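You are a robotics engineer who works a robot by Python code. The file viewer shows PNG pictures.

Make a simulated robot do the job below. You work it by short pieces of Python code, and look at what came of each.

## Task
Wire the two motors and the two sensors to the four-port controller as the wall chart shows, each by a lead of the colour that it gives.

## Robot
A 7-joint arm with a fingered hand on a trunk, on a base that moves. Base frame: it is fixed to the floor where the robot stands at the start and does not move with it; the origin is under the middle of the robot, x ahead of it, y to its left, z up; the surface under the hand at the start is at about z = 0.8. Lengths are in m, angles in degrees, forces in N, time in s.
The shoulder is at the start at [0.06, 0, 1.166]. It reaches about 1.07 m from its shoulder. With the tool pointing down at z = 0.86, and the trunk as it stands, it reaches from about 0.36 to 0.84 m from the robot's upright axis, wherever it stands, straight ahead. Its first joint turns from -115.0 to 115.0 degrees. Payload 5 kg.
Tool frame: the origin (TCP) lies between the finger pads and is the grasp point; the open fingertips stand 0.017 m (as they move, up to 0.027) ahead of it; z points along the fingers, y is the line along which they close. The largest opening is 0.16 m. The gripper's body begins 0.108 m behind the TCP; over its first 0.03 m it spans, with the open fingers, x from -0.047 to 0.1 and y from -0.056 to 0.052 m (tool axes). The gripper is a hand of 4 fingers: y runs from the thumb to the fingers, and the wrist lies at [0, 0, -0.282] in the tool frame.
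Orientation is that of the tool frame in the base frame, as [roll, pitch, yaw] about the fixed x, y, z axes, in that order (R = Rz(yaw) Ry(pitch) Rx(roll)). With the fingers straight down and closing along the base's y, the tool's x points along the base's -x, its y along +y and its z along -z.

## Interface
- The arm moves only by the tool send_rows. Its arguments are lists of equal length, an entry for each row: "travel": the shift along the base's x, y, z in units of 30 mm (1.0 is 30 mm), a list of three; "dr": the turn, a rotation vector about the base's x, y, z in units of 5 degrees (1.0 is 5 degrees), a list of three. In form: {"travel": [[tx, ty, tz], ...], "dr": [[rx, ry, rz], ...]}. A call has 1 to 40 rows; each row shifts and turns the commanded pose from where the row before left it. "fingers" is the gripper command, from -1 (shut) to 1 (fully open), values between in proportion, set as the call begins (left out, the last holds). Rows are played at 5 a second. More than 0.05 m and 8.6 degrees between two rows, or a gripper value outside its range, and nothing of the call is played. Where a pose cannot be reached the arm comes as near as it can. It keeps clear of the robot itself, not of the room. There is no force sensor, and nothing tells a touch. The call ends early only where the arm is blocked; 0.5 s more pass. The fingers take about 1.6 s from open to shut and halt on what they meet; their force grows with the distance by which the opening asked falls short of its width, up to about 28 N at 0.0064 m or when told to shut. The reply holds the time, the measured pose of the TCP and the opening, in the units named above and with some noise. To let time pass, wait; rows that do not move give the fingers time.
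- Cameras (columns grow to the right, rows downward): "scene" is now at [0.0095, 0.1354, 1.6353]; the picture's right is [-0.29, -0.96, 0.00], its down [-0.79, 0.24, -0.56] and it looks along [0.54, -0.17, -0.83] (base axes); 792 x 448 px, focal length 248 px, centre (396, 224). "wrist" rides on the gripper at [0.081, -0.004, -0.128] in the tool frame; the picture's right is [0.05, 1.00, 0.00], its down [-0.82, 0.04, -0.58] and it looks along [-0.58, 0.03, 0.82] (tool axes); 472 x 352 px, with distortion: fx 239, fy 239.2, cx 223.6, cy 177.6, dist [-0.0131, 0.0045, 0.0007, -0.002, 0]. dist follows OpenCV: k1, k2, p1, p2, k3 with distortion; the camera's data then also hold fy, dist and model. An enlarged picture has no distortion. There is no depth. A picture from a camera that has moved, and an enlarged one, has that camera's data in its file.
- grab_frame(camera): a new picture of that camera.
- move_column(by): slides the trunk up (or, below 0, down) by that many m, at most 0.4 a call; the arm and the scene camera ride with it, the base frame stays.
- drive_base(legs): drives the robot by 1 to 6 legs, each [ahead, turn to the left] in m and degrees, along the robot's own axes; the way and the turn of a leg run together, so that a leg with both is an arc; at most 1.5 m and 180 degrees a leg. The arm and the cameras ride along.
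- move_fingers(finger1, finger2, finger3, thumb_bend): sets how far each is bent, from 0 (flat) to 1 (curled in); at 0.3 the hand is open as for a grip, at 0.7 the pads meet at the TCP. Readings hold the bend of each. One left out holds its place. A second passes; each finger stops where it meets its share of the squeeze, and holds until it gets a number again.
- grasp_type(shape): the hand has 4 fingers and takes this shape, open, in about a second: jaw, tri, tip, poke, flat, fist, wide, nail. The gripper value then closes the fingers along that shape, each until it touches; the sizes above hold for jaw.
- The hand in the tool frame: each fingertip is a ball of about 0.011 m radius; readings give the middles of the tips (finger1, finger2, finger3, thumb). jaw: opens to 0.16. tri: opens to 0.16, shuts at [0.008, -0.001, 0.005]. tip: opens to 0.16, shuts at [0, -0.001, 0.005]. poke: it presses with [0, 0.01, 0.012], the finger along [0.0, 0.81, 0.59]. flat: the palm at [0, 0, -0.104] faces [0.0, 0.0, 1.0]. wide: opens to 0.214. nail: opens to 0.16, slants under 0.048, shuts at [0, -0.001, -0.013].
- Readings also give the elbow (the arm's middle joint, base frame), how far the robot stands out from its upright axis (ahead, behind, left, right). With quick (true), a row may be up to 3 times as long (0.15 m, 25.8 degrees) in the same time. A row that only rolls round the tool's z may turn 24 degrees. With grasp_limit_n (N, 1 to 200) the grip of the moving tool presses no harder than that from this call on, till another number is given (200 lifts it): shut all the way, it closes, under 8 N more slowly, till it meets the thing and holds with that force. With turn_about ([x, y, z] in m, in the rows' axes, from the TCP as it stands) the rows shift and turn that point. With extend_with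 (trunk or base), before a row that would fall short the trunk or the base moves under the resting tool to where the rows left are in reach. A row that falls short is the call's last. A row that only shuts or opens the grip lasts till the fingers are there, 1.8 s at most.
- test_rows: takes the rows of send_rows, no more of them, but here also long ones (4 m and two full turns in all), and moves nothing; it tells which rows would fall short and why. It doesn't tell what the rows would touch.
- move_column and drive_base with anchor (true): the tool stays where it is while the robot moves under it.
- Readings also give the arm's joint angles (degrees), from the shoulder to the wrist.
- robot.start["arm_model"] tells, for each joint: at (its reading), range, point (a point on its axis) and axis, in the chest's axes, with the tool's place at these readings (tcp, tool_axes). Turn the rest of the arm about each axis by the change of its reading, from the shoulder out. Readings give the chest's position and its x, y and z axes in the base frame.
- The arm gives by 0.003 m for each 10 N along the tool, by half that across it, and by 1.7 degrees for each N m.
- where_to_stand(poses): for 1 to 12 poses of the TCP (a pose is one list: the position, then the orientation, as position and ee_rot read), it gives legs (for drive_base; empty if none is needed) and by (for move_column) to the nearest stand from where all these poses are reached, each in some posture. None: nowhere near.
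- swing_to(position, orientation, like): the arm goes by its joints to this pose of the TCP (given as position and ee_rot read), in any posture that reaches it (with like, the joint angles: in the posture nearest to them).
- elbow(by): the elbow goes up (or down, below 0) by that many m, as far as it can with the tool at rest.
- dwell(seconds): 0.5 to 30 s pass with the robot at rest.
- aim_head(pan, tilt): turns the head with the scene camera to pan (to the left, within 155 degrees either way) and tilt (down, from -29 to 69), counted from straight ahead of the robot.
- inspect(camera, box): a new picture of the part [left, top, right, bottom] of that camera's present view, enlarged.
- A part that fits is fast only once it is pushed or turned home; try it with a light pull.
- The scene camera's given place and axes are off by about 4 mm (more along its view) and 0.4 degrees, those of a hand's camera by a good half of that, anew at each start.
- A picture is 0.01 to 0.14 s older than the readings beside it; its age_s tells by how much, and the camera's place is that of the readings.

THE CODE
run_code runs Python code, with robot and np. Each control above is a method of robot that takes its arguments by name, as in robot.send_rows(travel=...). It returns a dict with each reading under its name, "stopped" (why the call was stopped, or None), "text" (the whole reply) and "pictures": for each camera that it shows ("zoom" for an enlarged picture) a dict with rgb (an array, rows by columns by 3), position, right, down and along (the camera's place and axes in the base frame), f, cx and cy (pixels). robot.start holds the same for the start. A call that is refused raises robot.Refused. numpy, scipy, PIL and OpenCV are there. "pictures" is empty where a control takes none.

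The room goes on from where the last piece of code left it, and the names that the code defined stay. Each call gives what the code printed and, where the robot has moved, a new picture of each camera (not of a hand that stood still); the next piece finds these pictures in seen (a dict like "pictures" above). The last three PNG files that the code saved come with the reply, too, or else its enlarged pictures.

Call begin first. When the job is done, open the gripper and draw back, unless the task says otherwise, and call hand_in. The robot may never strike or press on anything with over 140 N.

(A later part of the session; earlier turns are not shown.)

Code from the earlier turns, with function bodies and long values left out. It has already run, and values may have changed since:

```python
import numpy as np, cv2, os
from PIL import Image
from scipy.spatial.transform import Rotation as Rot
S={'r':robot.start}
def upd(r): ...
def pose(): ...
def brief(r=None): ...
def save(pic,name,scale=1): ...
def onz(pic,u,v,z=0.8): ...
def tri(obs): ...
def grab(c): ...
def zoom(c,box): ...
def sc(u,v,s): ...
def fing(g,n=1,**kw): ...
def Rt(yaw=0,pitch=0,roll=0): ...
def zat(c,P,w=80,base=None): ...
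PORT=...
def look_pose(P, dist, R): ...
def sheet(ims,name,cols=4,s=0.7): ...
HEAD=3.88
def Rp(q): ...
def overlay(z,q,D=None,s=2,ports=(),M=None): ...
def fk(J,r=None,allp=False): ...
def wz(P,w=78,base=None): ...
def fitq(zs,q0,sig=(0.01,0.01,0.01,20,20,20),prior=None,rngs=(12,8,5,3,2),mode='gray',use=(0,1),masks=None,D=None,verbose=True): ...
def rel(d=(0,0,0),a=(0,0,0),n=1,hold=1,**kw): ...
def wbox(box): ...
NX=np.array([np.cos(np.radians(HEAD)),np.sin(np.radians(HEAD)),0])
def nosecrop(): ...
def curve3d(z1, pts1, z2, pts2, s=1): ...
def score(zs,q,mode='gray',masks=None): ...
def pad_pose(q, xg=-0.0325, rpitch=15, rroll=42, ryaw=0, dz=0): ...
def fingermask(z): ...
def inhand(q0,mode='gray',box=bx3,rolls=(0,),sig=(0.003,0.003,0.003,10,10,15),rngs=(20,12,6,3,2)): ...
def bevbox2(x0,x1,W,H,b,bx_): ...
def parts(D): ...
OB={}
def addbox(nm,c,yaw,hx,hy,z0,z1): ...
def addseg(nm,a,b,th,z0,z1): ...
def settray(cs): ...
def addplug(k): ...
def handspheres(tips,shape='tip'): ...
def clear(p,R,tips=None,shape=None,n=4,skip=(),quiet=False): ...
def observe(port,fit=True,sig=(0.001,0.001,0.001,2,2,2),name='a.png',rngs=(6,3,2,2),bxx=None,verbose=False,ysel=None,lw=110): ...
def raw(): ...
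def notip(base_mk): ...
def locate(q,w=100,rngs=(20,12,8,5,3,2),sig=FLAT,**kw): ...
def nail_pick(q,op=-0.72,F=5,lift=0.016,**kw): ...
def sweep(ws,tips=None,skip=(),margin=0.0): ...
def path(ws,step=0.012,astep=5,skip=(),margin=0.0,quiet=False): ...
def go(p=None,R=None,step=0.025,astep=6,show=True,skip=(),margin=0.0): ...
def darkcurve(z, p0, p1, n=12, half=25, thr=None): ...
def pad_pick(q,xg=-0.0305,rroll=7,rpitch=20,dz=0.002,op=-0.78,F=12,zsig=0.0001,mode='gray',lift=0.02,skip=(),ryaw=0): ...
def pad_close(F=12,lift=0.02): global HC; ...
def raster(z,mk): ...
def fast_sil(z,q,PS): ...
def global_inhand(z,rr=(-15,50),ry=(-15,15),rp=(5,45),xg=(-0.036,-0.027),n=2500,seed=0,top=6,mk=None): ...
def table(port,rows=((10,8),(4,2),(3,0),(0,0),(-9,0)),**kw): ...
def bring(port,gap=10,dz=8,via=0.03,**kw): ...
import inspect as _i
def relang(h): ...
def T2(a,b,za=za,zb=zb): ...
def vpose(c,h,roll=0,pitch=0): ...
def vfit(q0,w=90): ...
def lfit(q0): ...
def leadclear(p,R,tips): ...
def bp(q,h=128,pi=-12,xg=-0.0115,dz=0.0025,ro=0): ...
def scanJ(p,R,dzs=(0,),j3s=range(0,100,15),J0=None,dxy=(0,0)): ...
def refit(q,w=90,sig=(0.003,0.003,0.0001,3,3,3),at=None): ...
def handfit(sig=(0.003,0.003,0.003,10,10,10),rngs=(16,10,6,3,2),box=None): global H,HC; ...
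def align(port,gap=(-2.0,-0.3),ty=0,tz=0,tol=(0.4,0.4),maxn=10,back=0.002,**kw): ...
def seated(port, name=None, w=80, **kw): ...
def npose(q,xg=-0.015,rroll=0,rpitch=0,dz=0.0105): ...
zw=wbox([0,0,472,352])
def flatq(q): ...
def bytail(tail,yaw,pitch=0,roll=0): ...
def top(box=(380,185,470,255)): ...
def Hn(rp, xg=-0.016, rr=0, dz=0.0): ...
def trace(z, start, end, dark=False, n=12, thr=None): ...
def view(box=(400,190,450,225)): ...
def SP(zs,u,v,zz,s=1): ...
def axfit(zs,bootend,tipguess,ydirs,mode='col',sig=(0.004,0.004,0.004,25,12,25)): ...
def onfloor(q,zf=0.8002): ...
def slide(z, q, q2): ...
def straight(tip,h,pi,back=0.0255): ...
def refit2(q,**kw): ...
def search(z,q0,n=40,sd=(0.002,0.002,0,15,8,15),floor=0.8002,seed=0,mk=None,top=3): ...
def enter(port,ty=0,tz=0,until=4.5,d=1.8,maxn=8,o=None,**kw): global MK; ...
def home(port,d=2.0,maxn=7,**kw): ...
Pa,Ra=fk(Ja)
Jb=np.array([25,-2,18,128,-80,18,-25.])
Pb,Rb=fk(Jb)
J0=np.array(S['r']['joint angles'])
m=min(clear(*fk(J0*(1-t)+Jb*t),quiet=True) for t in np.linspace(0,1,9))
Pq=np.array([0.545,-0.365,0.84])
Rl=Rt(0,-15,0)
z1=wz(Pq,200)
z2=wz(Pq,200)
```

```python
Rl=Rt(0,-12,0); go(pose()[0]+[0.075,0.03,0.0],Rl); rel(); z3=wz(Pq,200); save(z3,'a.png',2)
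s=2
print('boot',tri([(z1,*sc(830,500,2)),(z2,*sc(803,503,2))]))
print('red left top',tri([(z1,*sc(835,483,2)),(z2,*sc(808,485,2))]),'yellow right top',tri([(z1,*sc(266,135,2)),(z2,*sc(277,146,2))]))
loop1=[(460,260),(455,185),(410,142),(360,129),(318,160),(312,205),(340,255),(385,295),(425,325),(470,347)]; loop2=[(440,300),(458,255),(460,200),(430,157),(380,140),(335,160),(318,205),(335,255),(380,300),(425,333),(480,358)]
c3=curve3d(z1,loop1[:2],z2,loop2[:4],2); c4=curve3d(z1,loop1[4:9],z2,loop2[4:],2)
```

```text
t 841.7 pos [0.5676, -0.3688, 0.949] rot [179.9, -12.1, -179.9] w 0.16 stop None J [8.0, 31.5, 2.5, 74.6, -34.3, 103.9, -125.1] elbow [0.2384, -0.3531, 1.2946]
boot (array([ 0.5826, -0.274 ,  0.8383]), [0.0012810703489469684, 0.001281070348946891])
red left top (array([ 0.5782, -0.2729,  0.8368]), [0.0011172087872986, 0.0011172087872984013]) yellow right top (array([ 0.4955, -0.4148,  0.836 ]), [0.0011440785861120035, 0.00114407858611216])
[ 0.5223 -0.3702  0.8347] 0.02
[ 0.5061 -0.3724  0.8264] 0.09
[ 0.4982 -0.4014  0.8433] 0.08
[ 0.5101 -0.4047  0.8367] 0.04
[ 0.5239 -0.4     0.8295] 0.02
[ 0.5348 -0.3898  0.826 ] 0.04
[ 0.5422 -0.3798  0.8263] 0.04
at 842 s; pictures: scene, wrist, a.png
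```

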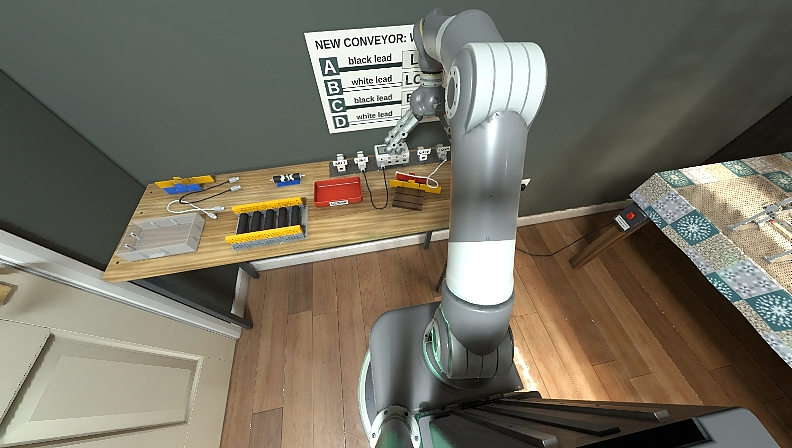

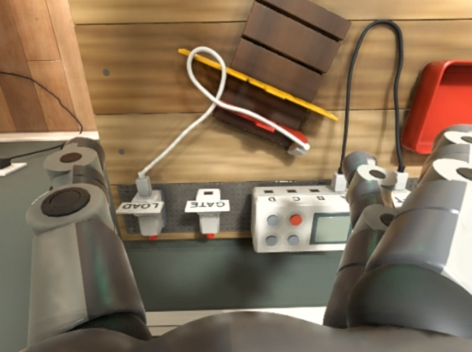

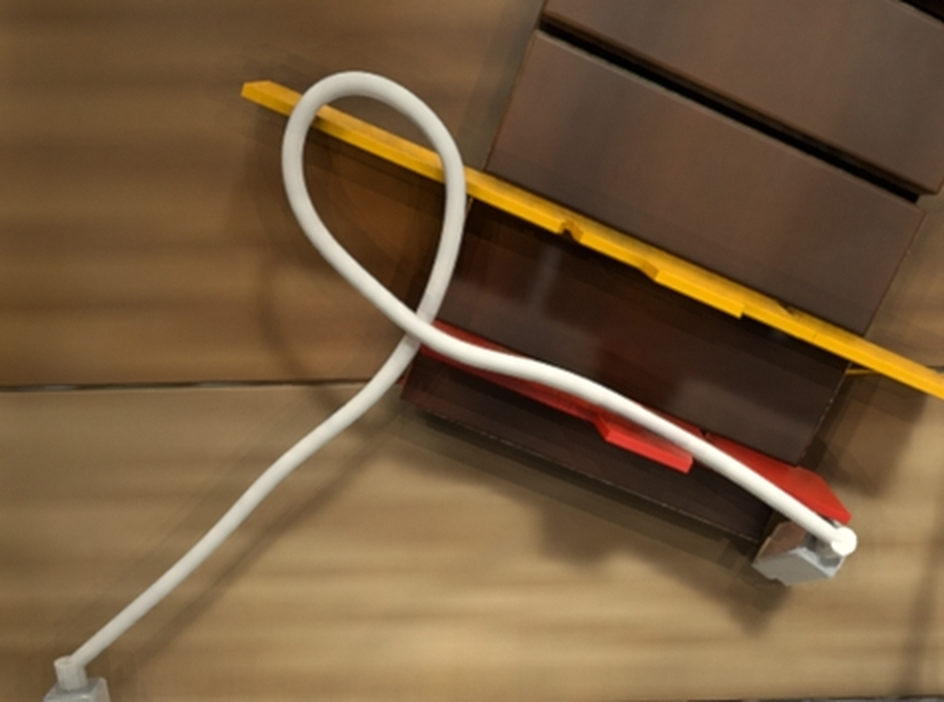

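```python
print('before: yellow',onz(zw,*sc(538,228,2),0.836).round(4),onz(zw,*sc(829,333,2),0.836).round(4),'block',onz(zw,*sc(682,87,2),0.815).round(4),onz(zw,*sc(848,153,2),0.815).round(4),'red left',onz(zw,*sc(751,366,2),0.836).round(4))
w=wbox([0,0,472,352]); save(w,'a.png',2)
s=1
r1=[(470,347),(520,358),(570,371),(620,393),(680,421),(740,455),(790,483)]; r3=[(425,328),(470,353),(520,366),(570,381),(620,405),(680,438),(740,476),(790,508),(835,538)]
cR=curve3d(z1,r1,z3,r3,2)
print(tri([(z1,*sc(830,500,2)),(z3,*sc(843,541,2))]))
curve3d(z1,[(410,142),(360,129),(340,255),(385,295),(425,325)][:2],z3,[(440,130),(400,95),(360,82),(320,92),(298,125)],2); curve3d(z1,[(340,255),(385,295),(425,325)],z3,[(292,160),(305,215),(340,260),(385,300),(425,328),(470,353)],2)
```

```text
before: yellow [ 0.4931 -0.4085  0.836 ] [ 0.5441 -0.2335  0.836 ] block [ 0.4248 -0.3412  0.815 ] [ 0.4504 -0.2451  0.815 ] red left [ 0.5669 -0.2717  0.836 ]
[ 0.5428 -0.3671  0.8395] 0.03
[ 0.5455 -0.355   0.8385] 0.02
[ 0.5487 -0.3426  0.8376] 0.02
[ 0.5539 -0.33    0.8379] 0.08
[ 0.5615 -0.3142  0.8365] 0.14
[ 0.5699 -0.2985  0.8371] 0.11
[ 0.5775 -0.2846  0.8369] 0.09
(array([ 0.5836, -0.2731,  0.8331]), [0.0003783947899255615, 0.0003783947899257369])
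[ 0.4945 -0.3818  0.8354] 0.04
[ 0.4915 -0.3928  0.8381] 0.02
[ 0.5221 -0.3987  0.836 ] 0.02
[ 0.5314 -0.388   0.8367] 0.04
[ 0.5375 -0.378   0.8399] 0.07
at 842 s; pictures: a.png
```

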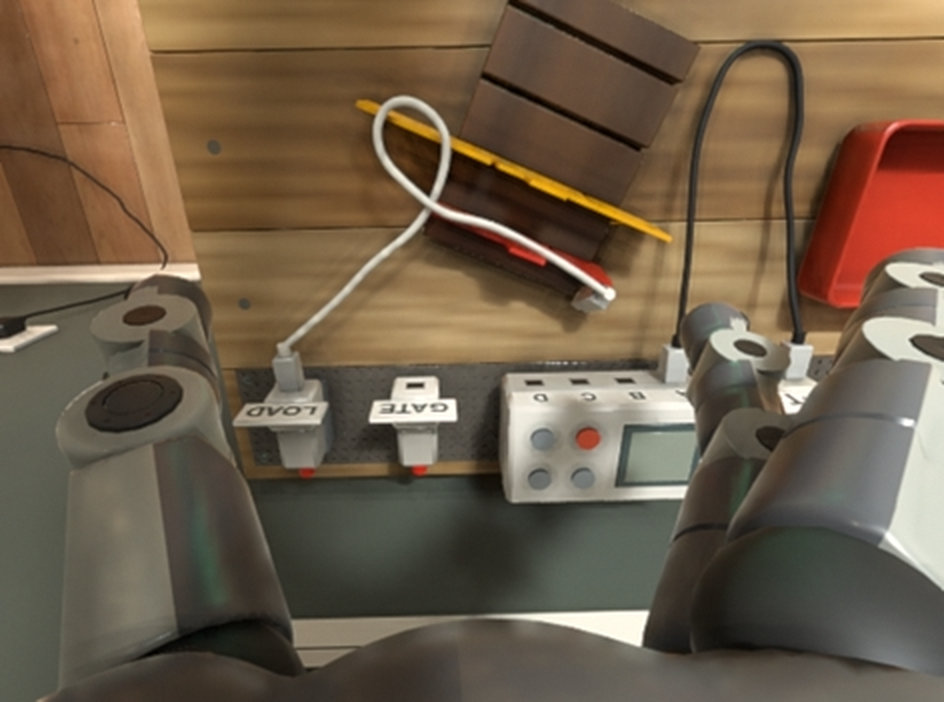

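```python
ye=[onz(w,*sc(357,104,2),0.836),onz(w,*sc(670,240,2),0.836)]; print('yellow',np.round(ye,4),np.degrees(np.arctan2(*(ye[1]-ye[0])[[1,0]]))-90)
print('block',[onz(w,*sc(*p,2),0.815).round(4) for p in [(698,44),(683,82),(642,150),(510,3),(482,76),(424,232),(580,300)]])
zs=zoom('scene',[385,160,465,220]); save(zs,'a.png',1.3)
r0=robot.start['pictures']['scene']; Image.fromarray(np.asarray(r0['rgb']).astype(np.uint8)).resize((1584,896),Image.LANCZOS).save('b.png')
```

```text
yellow [[ 0.4937 -0.4158  0.836 ]
 [ 0.5508 -0.2472  0.836 ]] -18.715090624586807
block [array([ 0.4563, -0.246 ,  0.815 ]), array([ 0.4733, -0.2495,  0.815 ]), array([ 0.5065, -0.2639,  0.815 ]), array([ 0.4444, -0.3432,  0.815 ]), array([ 0.476 , -0.3545,  0.815 ]), array([ 0.5562, -0.3818,  0.815 ]), array([ 0.5928, -0.2841,  0.815 ])]
at 842 s; pictures: a.png, b.png
```

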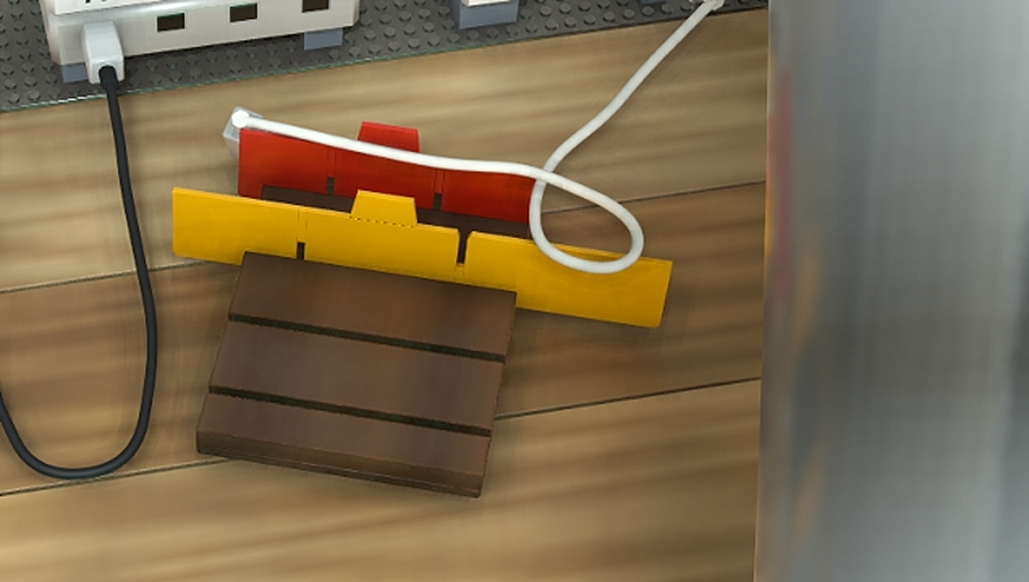

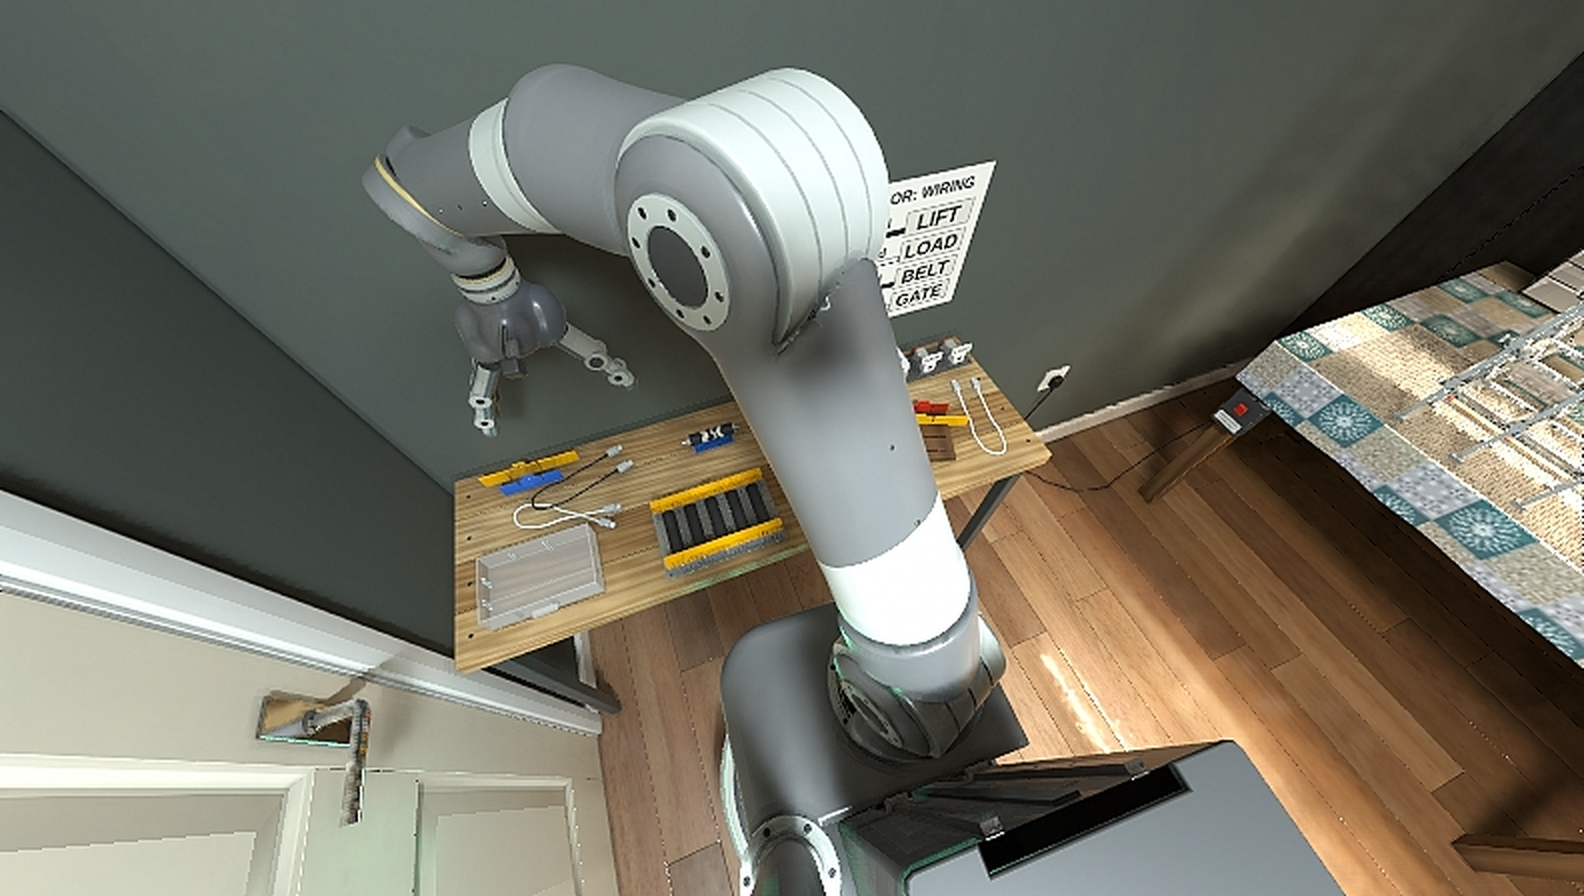

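```python
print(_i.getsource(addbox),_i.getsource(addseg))
def setrack(red,yel,blk):
    addseg('red',red[0],red[1],0.003,0.8,0.836); addseg('yel',yel[0],yel[1],0.003,0.8,0.836)
    for nm,e in (('redtab',red),('yeltab',yel)):
        e=np.array(e); c=e.mean(0); d=(e[1]-e[0])/np.linalg.norm(e[1]-e[0]); addseg(nm,c-d*0.012,c+d*0.012,0.003,0.8,0.847)
    addbox('block',np.r_[blk[0],0],blk[1],0.072,0.052,0.8,0.815)
setrack([(0.541,-0.379),(0.578,-0.273)],[(0.4937,-0.4158),(0.5508,-0.2472)],((0.5095,-0.314),-18.5))
Pq=np.array([0.585,-0.277,0.822])
Rl=Rt(45,0,0); pl=look_pose(Pq,0.23,Rl); fing(0,1); go(pl+[-0.012,0.012,0.0],Rl); rel(); z1=wz(Pq,80)
go(pose()[0]+[0.05,-0.01,0.01],Rl); rel(); z2=wz(Pq,80)
sheet([z1['rgb'],z2['rgb']],'a.png',2,1.3)
```

```text
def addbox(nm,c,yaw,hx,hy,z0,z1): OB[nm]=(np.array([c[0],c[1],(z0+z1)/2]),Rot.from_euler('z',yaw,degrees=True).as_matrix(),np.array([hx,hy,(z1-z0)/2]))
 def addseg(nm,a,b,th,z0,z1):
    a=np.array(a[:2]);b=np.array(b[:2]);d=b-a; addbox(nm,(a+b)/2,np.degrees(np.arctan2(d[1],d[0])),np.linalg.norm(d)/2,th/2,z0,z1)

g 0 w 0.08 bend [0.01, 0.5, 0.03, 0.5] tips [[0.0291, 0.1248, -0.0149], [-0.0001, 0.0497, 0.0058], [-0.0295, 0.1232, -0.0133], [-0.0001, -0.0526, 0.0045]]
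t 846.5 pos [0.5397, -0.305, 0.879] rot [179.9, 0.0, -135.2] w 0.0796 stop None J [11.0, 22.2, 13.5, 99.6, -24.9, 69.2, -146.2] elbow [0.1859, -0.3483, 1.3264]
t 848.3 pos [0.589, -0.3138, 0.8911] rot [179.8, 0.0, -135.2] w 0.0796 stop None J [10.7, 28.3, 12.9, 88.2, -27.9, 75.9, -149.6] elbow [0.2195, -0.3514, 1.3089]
at 849 s; pictures: scene, wrist, a.png
```

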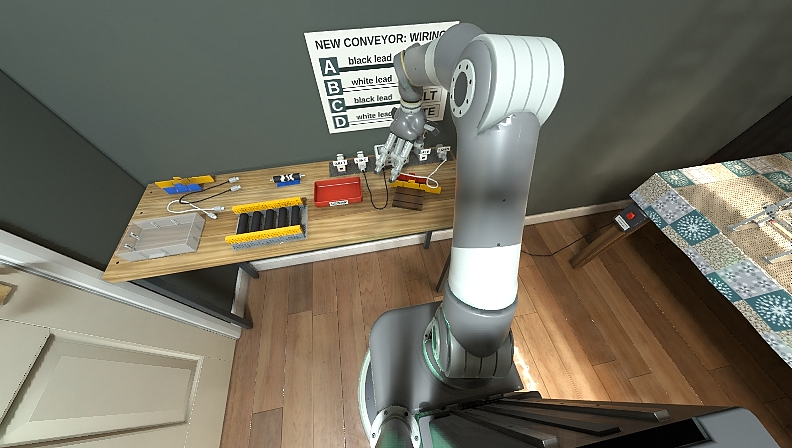

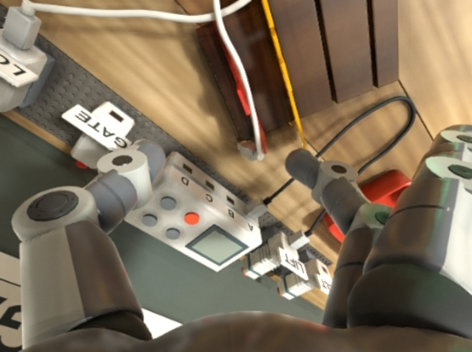

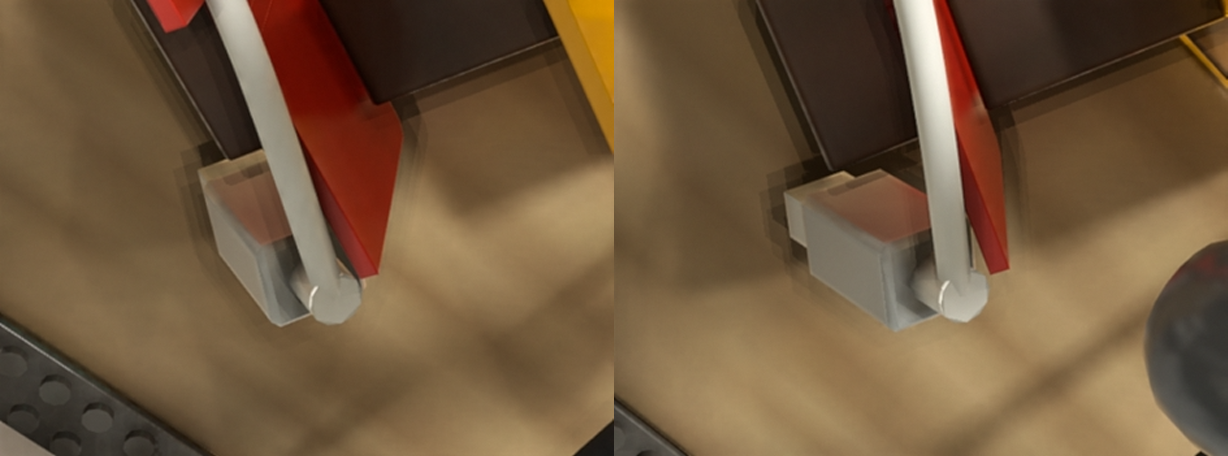

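```python
s=1.3; o=614
a=T2((337,298),(965,298),z1,z2); t=onz(z2,*sc(825-614,205,1.3),0.802); print(a,t,np.linalg.norm(t-a[0]))
qR=axfit([z1,z2],a[0],t,[(np.cos(h),np.sin(h),0) for h in np.radians([60,80,150,170])])
sheet([overlay(z1,qR,s=1),overlay(z2,qR,s=1)],'a.png',2,1.3)
```

```text
(array([ 0.5823, -0.2756,  0.8366]), [0.0005612063584980848, 0.0005612063584980267]) [ 0.5965 -0.2801  0.802 ] 0.03763832277686603
0.46 [  0.5941  -0.2812   0.812  -19.594   62.1234  14.1555] [[0.44, -0.16, -0.88], [0.53, 0.84, 0.11]]
0.43 [  0.5929  -0.2822   0.8148 -11.0951  65.4193   7.2465] [[0.41, -0.08, -0.91], [0.3, 0.95, 0.05]]
0.55 [  0.5934  -0.2808   0.8117 -21.8981  64.4579 -78.3199] [[0.4, -0.16, -0.9], [-0.74, 0.52, -0.42]]
0.41 [  0.5933  -0.2814   0.8126 -10.665   66.9475 -87.2214] [[0.38, -0.07, -0.92], [-0.89, 0.22, -0.39]]
at 849 s; pictures: a.png
```

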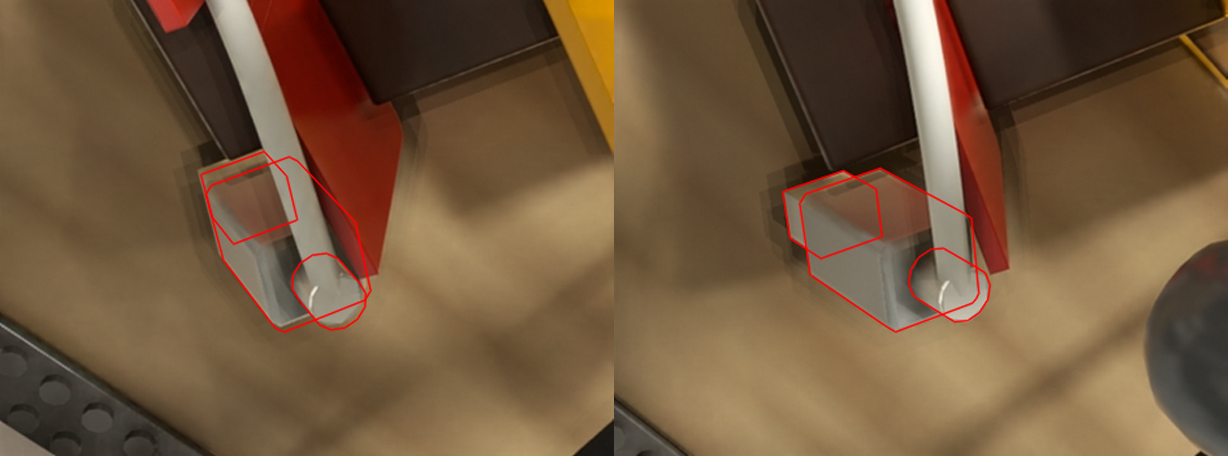

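```python
TG=[[0.03,0.125,-0.015],[0,0.0095,0.006],[-0.03,0.125,-0.015],[0,-0.013,0.0045]]
for port,add in (('B',[]),('C',['B']),('D',['B','C'])):
    for k in add: addplug(k)
    for rp in (20,35):
        for rr in (10,15,20,25):
            m=[]
            for gap in (3,-9):
                qq=np.r_[PORT[port]-NX*(0.009+gap/1000),HEAD,0,0]; pg,Rg=pad_pose(qq,xg=-0.0305,rpitch=rp,rroll=rr,dz=0.0005)
                hs=handspheres(TG,'tip'); P=np.array([h[1] for h in hs])@Rg.T+pg; r_=np.array([h[2] for h in hs])
                for nm,(c,Rb,hh) in OB.items():
                    d=np.abs((P-c)@Rb)-hh; ds=np.linalg.norm(np.maximum(d,0),axis=1)+np.minimum(d.max(1),0)-r_; i=ds.argmin(); m.append((round(float(ds[i]*1000),1),nm,hs[i][0],gap))
            m.sort(); seen_=set(); out=[]
            for e in m:
                if e[1] not in seen_: out.append(e); seen_.add(e[1])
            print(port,rp,rr,out[:4])
    for k in add: OB.pop('plug'+k); OB.pop('boot'+k)
```

```text
B 20 10 [(-1.4, 'bootA', 'f2_0', -9), (0.4, 'plugA', 'f2_0', -9), (2.1, 'red', 'thumb0', 3), (6.3, 'LIFTlab', 'f3_0', -9)]
B 20 15 [(0.3, 'bootA', 'f2_0', -9), (1.0, 'plugA', 'f2_0', -9), (1.8, 'red', 'thumb0', 3), (8.4, 'redtab', 'thumbdrum2', 3)]
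B 20 20 [(1.2, 'red', 'thumbdrum1', 3), (1.7, 'bootA', 'f2_0', -9), (1.8, 'plugA', 'f2_0', -9), (7.5, 'redtab', 'thumb1', 3)]
B 20 25 [(1.2, 'red', 'thumbdrum1', 3), (2.6, 'plugA', 'f2_0', -9), (3.1, 'bootA', 'f2_0', -9), (5.7, 'redtab', 'thumb1', 3)]
B 35 10 [(-2.2, 'bootA', 'f2_0', -9), (-0.0, 'red', 'thumbdrum1', 3), (1.2, 'plugA', 'f2_0', -9), (1.2, 'redtab', 'thumbdrum2', 3)]
B 35 15 [(-0.4, 'bootA', 'f2_0', -9), (-0.4, 'red', 'thumb0', 3), (0.1, 'redtab', 'thumbdrum2', 3), (1.7, 'plugA', 'f2_0', -9)]
B 35 20 [(-3.6, 'redtab', 'thumb1', 3), (-1.1, 'red', 'thumb0', 3), (1.3, 'bootA', 'f2_0', -9), (2.4, 'plugA', 'f2_0', -9)]
B 35 25 [(-6.1, 'redtab', 'thumb1', 3), (-1.9, 'red', 'thumb0', 3), (2.7, 'bootA', 'f2_0', -9), (2.8, 'plugA', 'f2_0', -9)]
C 20 10 [(-1.4, 'bootB', 'f2_0', -9), (0.5, 'plugB', 'f2_0', -9), (5.3, 'red', 'f2_0', 3), (6.3, 'LIFTlab', 'f3_0', -9)]
C 20 15 [(0.4, 'bootB', 'f2_0', -9), (1.1, 'plugB', 'f2_0', -9), (5.6, 'red', 'f2_0', 3), (7.3, 'block', 'thumb0', 3)]
C 20 20 [(1.7, 'bootB', 'f2_0', -9), (1.9, 'plugB', 'f2_0', -9), (6.1, 'red', 'f2_0', 3), (6.2, 'block', 'thumb0', 3)]
C 20 25 [(2.7, 'plugB', 'f2_0', -9), (3.1, 'bootB', 'f2_0', -9), (5.2, 'block', 'thumb0', 3), (6.5, 'red', 'f2_0', 3)]
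C 35 10 [(-2.1, 'bootB', 'f2_0', -9), (1.3, 'plugB', 'f2_0', -9), (4.6, 'red', 'f2_0', 3), (5.6, 'redtab', 'thumbdrum1', 3)]
C 35 15 [(-0.3, 'bootB', 'f2_0', -9), (1.8, 'plugB', 'f2_0', -9), (4.9, 'redtab', 'thumbdrum1', 3), (5.1, 'red', 'f2_0', 3)]
C 35 20 [(1.3, 'bootB', 'f2_0', -9), (2.4, 'plugB', 'f2_0', -9), (5.1, 'redtab', 'thumbdrum1', 3), (5.6, 'red', 'f2_0', 3)]
C 35 25 [(2.7, 'bootB', 'f2_0', -9), (2.9, 'plugB', 'f2_0', -9), (3.2, 'redtab', 'thumbdrum2', 3), (5.1, 'block', 'thumb0', 3)]
D 20 10 [(-1.4, 'bootC', 'f2_0', -9), (0.5, 'plugC', 'f2_0', -9), (10.0, 'red', 'f2_drum1', 3), (11.7, 'LIFTlab', 'f3_0', -9)]
D 20 15 [(0.3, 'bootC', 'f2_0', -9), (1.1, 'plugC', 'f2_0', -9), (11.9, 'red', 'f2_drum1', 3), (12.7, 'block', 'thumb0', 3)]
D 20 20 [(1.7, 'bootC', 'f2_0', -9), (1.9, 'plugC', 'f2_0', -9), (11.8, 'block', 'thumb0', 3), (14.1, 'red', 'f2_drum1', 3)]
D 20 25 [(2.7, 'plugC', 'f2_0', -9), (3.1, 'bootC', 'f2_0', -9), (11.0, 'block', 'thumb0', 3), (15.1, 'table', 'thumbnail', -9)]
D 35 10 [(-2.2, 'bootC', 'f2_0', -9), (1.3, 'plugC', 'f2_0', -9), (7.7, 'red', 'f2_drum1', 3), (13.2, 'block', 'f2_0', 3)]
D 35 15 [(-0.4, 'bootC', 'f2_0', -9), (1.8, 'plugC', 'f2_0', -9), (10.0, 'red', 'f2_drum1', 3), (12.5, 'block', 'thumb0', 3)]
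D 35 20 [(1.3, 'bootC', 'f2_0', -9), (2.4, 'plugC', 'f2_0', -9), (11.7, 'block', 'thumb0', 3), (11.8, 'red', 'f2_drum1', 3)]
D 35 25 [(2.7, 'bootC', 'f2_0', -9), (2.9, 'plugC', 'f2_0', -9), (10.8, 'block', 'thumb0', 3), (13.9, 'red', 'f2_drum1', 3)]
at 849 s; pictures: none, as the robot has not moved
```

```python
fing(-0.65,1)
def Rc(q): 
    d=q[:3]-Rp(q)[:,0]*(0.8275-q[2])/-Rp(q)[2,0]; return d
c=Rc(qR); pg,Rg=vpose(c,11,2,4); print(c); clear(pg,Rg)
go(pg+[0,0,0.035],Rg); rel()
z=wz(c,80); qR=search(z,qR,n=10,sd=(0.002,0.002,0,5,3,5),top=2); ims=[overlay(z,qR,s=1)]
c=Rc(qR); pg,Rg=vpose(c,11,2,4); d=pg-pose()[0]; print(d); rel(d+[0,0,0.013],n=3)
z=wz(c,80); qR=search(z,qR,n=8,sd=(0.002,0.002,0,4,2,4),top=2); ims.append(overlay(z,qR,s=1))
c=Rc(qR); pg,Rg=vpose(c,11,2,4); d=pg-pose()[0]; print(d); sheet(ims,'a.png',2,1.3)
```

```text
g -0.65 w 0.0286 bend [0.04, 0.65, 0.05, 0.62] tips [[0.0306, 0.1221, -0.0127], [0.0, 0.0206, 0.0051], [-0.03, 0.1198, -0.0102], [-0.0003, -0.0258, 0.0023]]
[ 0.5864 -0.278   0.8275]
[(-2.0, 'bootLIFT', 'f3_0'), (2.1, 'block', 'thumb0'), (5.0, 'red', 'f2_0'), (6.1, 'plugLIFT', 'f3_0')]
t 852.2 pos [0.5859, -0.2774, 0.8681] rot [178.4, 4.1, -168.9] w 0.0281 stop None J [3.6, 26.5, 6.5, 94.2, -18.6, 65.0, -113.2] elbow [0.2131, -0.3302, 1.3143]
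0.72 [  0.5944  -0.2814   0.81   -22.8092  64.1335 -79.0971] rel [48.5 15.8 72. ] y [-0.74  0.52 -0.43]
0.7 [  0.5944  -0.2814   0.81   -22.8359  64.1457 -79.2242] rel [48.6 15.8 72.1] y [-0.74  0.52 -0.43]
[ 0.0006 -0.0008 -0.0358]
0.6 [  0.5945  -0.2783   0.8101 -18.3321  64.5672 -89.5364] rel [63.  13.9 71.4] y [-0.85  0.29 -0.43]
0.36 [  0.5942  -0.2795   0.8098   1.9081  62.9606 -71.3018] rel [63.7  5.9 67.2] y [-0.85  0.29 -0.43]
[-0.001   0.0016 -0.0124]
at 854 s; pictures: scene, wrist, a.png
```

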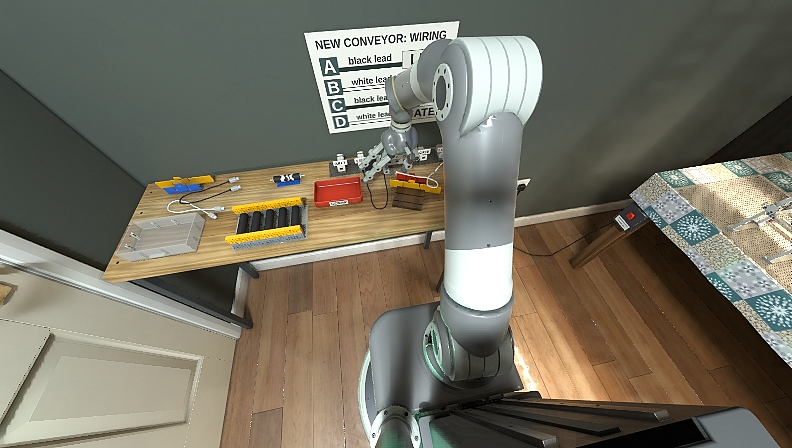

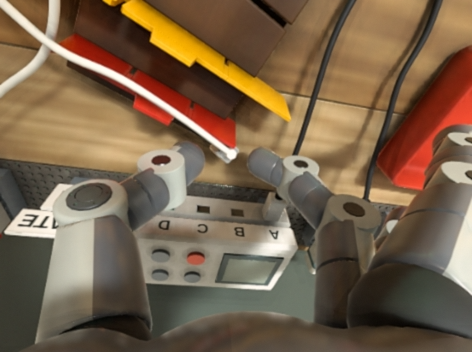

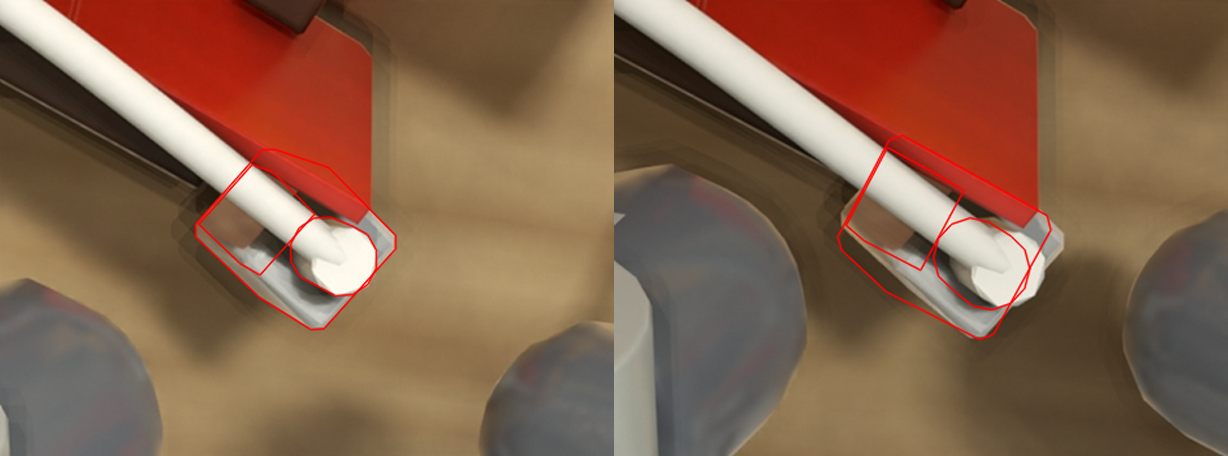

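```python
import inspect as _i
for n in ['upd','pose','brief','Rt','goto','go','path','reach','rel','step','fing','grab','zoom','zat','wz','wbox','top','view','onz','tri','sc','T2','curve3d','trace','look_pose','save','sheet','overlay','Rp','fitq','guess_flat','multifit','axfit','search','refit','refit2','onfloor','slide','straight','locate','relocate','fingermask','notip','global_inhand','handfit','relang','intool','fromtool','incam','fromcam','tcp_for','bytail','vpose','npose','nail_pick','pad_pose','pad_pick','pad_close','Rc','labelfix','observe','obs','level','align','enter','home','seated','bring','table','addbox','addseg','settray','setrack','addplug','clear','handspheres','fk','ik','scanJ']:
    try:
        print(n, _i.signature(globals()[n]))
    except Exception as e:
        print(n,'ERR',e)
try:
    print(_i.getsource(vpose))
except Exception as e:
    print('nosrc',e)
brief()
print(list(OB.keys()) if isinstance(OB,dict) else len(OB))
```

```text
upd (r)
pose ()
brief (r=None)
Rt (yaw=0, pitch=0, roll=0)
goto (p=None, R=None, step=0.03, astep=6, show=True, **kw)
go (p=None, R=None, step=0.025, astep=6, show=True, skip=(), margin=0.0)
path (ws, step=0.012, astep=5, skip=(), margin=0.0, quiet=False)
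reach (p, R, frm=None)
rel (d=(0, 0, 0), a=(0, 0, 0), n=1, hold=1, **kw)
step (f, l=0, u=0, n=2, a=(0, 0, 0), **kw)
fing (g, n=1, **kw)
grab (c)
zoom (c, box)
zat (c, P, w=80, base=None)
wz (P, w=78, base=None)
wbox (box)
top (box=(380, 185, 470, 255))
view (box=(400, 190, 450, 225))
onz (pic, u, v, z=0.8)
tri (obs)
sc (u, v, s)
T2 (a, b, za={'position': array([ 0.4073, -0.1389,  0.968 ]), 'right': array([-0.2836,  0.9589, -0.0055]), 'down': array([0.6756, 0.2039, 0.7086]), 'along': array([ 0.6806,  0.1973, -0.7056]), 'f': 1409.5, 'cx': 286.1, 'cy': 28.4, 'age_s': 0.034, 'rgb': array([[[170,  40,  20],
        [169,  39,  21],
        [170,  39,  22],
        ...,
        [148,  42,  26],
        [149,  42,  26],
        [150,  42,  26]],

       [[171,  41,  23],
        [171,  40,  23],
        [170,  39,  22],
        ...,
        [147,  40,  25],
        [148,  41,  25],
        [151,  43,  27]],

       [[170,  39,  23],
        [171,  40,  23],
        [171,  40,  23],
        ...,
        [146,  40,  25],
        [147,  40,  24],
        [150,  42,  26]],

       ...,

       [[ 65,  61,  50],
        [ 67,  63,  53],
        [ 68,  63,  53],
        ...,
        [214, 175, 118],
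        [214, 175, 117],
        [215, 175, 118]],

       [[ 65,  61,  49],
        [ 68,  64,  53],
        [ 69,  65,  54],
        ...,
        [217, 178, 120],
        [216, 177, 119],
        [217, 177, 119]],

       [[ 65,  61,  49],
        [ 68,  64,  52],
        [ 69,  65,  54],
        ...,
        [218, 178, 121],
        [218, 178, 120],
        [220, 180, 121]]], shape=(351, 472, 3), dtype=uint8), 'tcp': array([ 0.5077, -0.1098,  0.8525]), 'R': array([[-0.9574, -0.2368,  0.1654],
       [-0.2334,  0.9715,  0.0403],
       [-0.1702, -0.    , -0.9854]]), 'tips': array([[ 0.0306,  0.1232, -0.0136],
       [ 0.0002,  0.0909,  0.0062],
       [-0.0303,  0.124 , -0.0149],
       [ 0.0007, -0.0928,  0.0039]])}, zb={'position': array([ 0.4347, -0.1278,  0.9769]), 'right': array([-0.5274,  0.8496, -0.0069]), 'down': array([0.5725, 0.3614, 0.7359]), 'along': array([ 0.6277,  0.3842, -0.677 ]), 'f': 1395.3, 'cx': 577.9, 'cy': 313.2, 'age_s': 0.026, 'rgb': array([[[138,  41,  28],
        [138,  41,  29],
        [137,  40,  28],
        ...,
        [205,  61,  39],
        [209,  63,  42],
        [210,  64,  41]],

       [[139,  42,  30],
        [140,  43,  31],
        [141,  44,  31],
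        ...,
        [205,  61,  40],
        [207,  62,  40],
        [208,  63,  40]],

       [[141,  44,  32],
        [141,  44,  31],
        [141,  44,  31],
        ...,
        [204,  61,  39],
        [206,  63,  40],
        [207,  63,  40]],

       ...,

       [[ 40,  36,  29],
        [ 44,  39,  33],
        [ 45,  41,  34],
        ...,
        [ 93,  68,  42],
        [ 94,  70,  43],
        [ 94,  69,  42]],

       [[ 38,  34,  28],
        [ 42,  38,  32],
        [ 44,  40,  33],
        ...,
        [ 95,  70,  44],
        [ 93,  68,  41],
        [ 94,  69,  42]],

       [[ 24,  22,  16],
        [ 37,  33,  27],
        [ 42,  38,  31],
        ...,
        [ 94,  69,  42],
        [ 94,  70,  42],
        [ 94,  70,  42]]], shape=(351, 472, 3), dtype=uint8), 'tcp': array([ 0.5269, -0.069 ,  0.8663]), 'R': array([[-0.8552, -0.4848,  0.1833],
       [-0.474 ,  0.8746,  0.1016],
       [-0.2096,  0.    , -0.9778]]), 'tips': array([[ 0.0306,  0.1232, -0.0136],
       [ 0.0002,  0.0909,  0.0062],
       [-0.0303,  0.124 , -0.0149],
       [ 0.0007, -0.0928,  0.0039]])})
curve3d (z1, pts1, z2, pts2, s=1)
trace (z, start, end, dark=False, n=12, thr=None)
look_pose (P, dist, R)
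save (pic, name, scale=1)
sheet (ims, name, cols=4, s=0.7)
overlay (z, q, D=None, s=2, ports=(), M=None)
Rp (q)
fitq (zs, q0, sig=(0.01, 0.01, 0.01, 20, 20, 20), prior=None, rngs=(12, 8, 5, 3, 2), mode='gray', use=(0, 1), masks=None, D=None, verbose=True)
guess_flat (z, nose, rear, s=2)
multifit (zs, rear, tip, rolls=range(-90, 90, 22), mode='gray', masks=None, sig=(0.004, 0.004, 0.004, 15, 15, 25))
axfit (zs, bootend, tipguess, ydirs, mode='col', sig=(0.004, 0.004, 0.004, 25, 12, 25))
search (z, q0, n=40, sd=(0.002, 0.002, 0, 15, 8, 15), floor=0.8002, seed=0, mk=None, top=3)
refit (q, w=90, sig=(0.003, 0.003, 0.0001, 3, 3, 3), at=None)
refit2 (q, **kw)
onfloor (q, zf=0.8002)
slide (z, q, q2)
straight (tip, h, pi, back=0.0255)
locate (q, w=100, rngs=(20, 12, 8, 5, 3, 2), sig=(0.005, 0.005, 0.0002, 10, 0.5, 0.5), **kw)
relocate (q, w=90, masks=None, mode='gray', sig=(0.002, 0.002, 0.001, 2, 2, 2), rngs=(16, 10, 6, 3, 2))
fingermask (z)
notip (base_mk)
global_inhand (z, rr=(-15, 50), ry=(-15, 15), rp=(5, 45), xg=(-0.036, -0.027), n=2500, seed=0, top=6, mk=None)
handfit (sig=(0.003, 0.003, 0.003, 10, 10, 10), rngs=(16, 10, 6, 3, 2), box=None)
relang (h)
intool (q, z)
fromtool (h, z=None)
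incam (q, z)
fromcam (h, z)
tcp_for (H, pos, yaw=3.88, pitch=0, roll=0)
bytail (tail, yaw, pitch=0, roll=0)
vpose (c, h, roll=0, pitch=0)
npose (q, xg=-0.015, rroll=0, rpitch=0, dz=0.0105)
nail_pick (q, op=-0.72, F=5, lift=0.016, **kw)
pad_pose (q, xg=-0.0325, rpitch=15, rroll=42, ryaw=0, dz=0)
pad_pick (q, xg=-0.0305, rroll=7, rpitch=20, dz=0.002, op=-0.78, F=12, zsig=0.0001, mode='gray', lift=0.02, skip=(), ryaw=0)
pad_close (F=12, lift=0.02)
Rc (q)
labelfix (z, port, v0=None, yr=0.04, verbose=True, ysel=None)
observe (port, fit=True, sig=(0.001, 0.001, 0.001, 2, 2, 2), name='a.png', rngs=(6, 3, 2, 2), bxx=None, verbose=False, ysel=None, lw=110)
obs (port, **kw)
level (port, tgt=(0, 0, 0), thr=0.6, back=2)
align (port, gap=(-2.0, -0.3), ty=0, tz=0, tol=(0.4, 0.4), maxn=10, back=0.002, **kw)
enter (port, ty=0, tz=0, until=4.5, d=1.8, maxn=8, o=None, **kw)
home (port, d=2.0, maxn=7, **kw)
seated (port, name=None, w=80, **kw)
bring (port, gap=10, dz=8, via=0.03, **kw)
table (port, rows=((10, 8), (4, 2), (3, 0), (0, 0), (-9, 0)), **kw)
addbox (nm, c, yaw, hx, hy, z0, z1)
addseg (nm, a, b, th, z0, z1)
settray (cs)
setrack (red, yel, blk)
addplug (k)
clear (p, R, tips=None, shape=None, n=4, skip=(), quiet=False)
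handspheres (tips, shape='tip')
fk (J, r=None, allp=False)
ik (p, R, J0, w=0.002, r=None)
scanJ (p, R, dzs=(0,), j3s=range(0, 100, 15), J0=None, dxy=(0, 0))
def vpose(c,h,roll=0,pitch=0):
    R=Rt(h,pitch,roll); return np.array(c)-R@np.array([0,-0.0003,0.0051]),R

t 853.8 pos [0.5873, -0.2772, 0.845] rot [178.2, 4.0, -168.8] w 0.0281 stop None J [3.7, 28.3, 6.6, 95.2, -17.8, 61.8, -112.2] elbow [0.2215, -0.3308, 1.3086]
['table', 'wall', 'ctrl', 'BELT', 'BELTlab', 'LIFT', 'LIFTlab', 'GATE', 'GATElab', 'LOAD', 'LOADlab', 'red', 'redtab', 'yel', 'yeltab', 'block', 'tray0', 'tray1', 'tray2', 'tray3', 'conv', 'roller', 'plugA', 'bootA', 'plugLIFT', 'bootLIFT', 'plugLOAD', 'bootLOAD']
at 854 s; pictures: none, as the robot has not moved
```

```python
qR=np.array([0.5944,-0.2814,0.810,-22.8,64.1,-79.1])
z=wz(Rc(qR),110); w=grab('wrist')
sheet([overlay(z,qR,s=1),w['rgb']],'a.png',2,1.5)
```

```text
at 854 s; pictures: a.png
```

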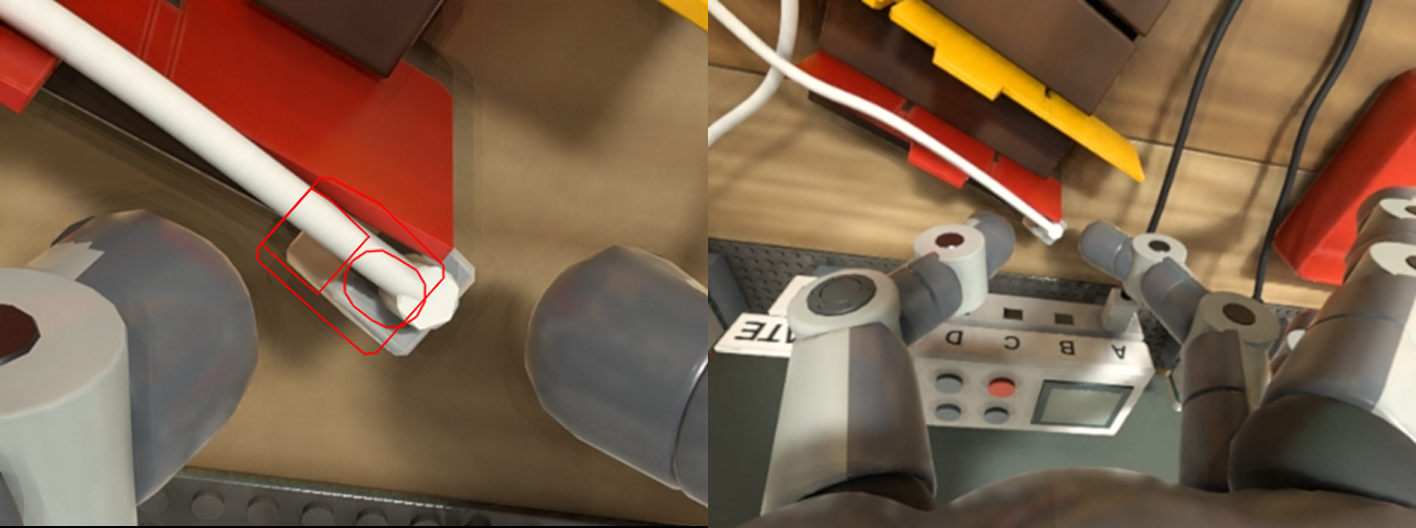

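```python
zs=wz(Rc(qR),80)
q=search(zs,qR+[0.0,0.003,0,0,0,0],n=24,sd=(0.002,0.002,0,10,4,10),floor=None)
print(Rc(q), pose()[0]+pose()[1]@np.array([0,-0.0003,0.0051]))
pg,Rg=vpose([0.5864,-0.278,0.8275],11,2,4); print(pg-pose()[0]); clear(pg,Rg,n=6)
sc_=zat('scene',Rc(qR),50)
sheet([overlay(zs,q,s=1),overlay(sc_,q,s=1)[:351,160:632]],'a.png',2,1.5)
```

```text
0.53 [  0.6025  -0.2761   0.7968 -33.0733  64.7718 -88.7085] rel [47.8 19.1 75.2] y [-0.75  0.51 -0.43]
0.52 [  0.6027  -0.276    0.7964 -33.4201  64.7117 -88.9993] rel [47.7 19.2 75.3] y [-0.74  0.51 -0.43]
0.5 [  0.603   -0.276    0.796  -33.7457  64.6997 -89.2957] rel [47.7 19.3 75.4] y [-0.74  0.51 -0.43]
[ 0.5903 -0.2682  0.8275] [ 0.5877 -0.2773  0.8399]
[-0.0013 -0.0007 -0.0124]
[(1.3, 'block', 'thumb0'), (3.3, 'bootLIFT', 'f3_0'), (8.3, 'red', 'f2_0'), (9.2, 'bootA', 'f2_drum1'), (9.7, 'plugLIFT', 'f3_0'), (11.8, 'table', 'thumbnail')]
at 854 s; pictures: a.png
```

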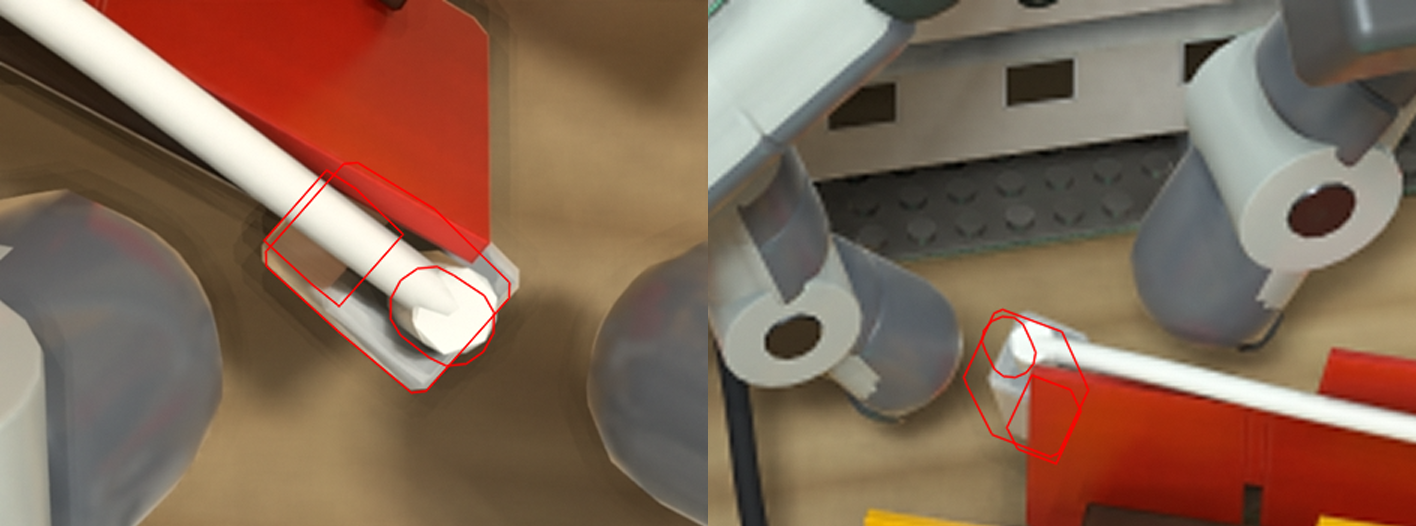

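```python
q2=slide(zs,q,onfloor(q,0.8002))
q2=fitq(zs,q2,(0.003,0.003,0.0002,10,6,10),rngs=(8,4,2),mode='col',masks=[fingermask(zs)],verbose=False)
print(q2.round(4),Rc(q2),q2[:3]-Rp(q2)[:,0]*0.011, q2[:3]-Rp(q2)[:,0]*0.022)
sheet([overlay(zs,q2,s=1),overlay(sc_,q2,s=1)[:351,160:632]],'a.png',2,1.5)
```

```text
[  0.5945  -0.2782   0.8099 -32.2077  64.3786 -96.2258] [ 0.5873 -0.2737  0.8275] [ 0.5904 -0.2757  0.8198] [ 0.5864 -0.2731  0.8297]
at 854 s; pictures: a.png
```

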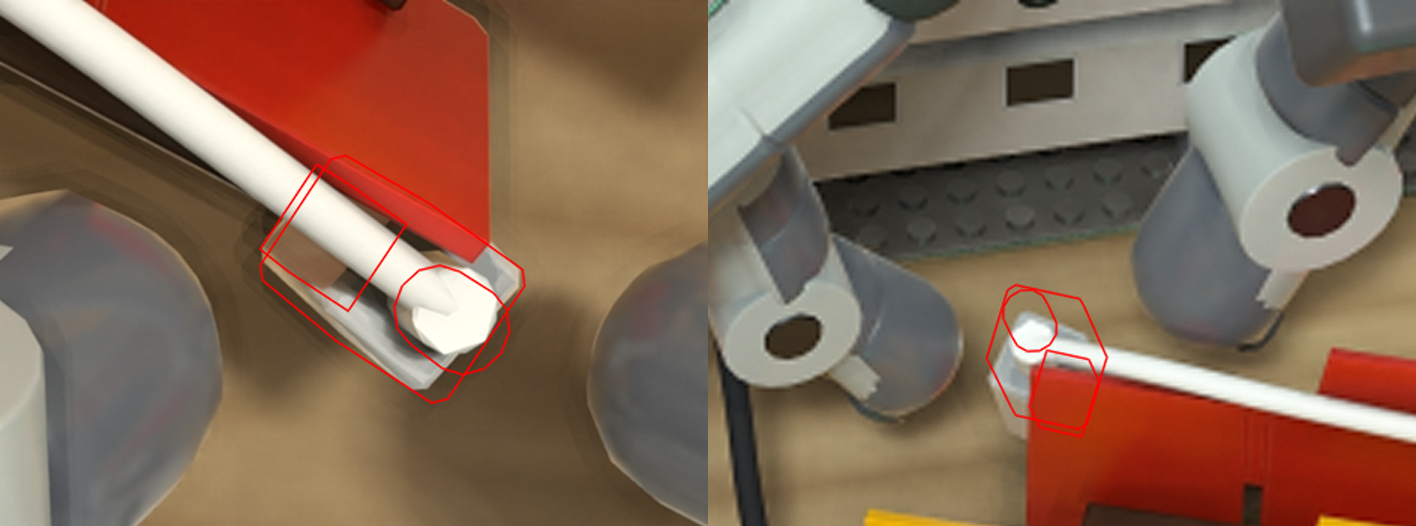

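```python
pg,Rg=vpose([0.588,-0.2762,0.827],11,2,4); clear(pg,Rg,n=4)
rel(pg-pose()[0],n=4); brief()
z0=wz(Rc(q2),90); s0=zat('scene',Rc(q2),50)
sheet([z0['rgb'],s0['rgb'][:351,160:632]],'a.png',2,1.5)
```

```text
[(1.1, 'block', 'thumb0'), (3.1, 'bootLIFT', 'f3_0'), (7.5, 'bootA', 'f2_drum1'), (8.0, 'plugLIFT', 'f3_0')]
t 854.9 pos [0.5888, -0.2754, 0.8313] rot [178.2, 4.0, -168.9] w 0.0281 stop None J [3.5, 29.1, 6.6, 95.8, -17.4, 60.0, -111.3] elbow [0.2257, -0.3313, 1.3056]
at 855 s; pictures: scene, wrist, a.png
```

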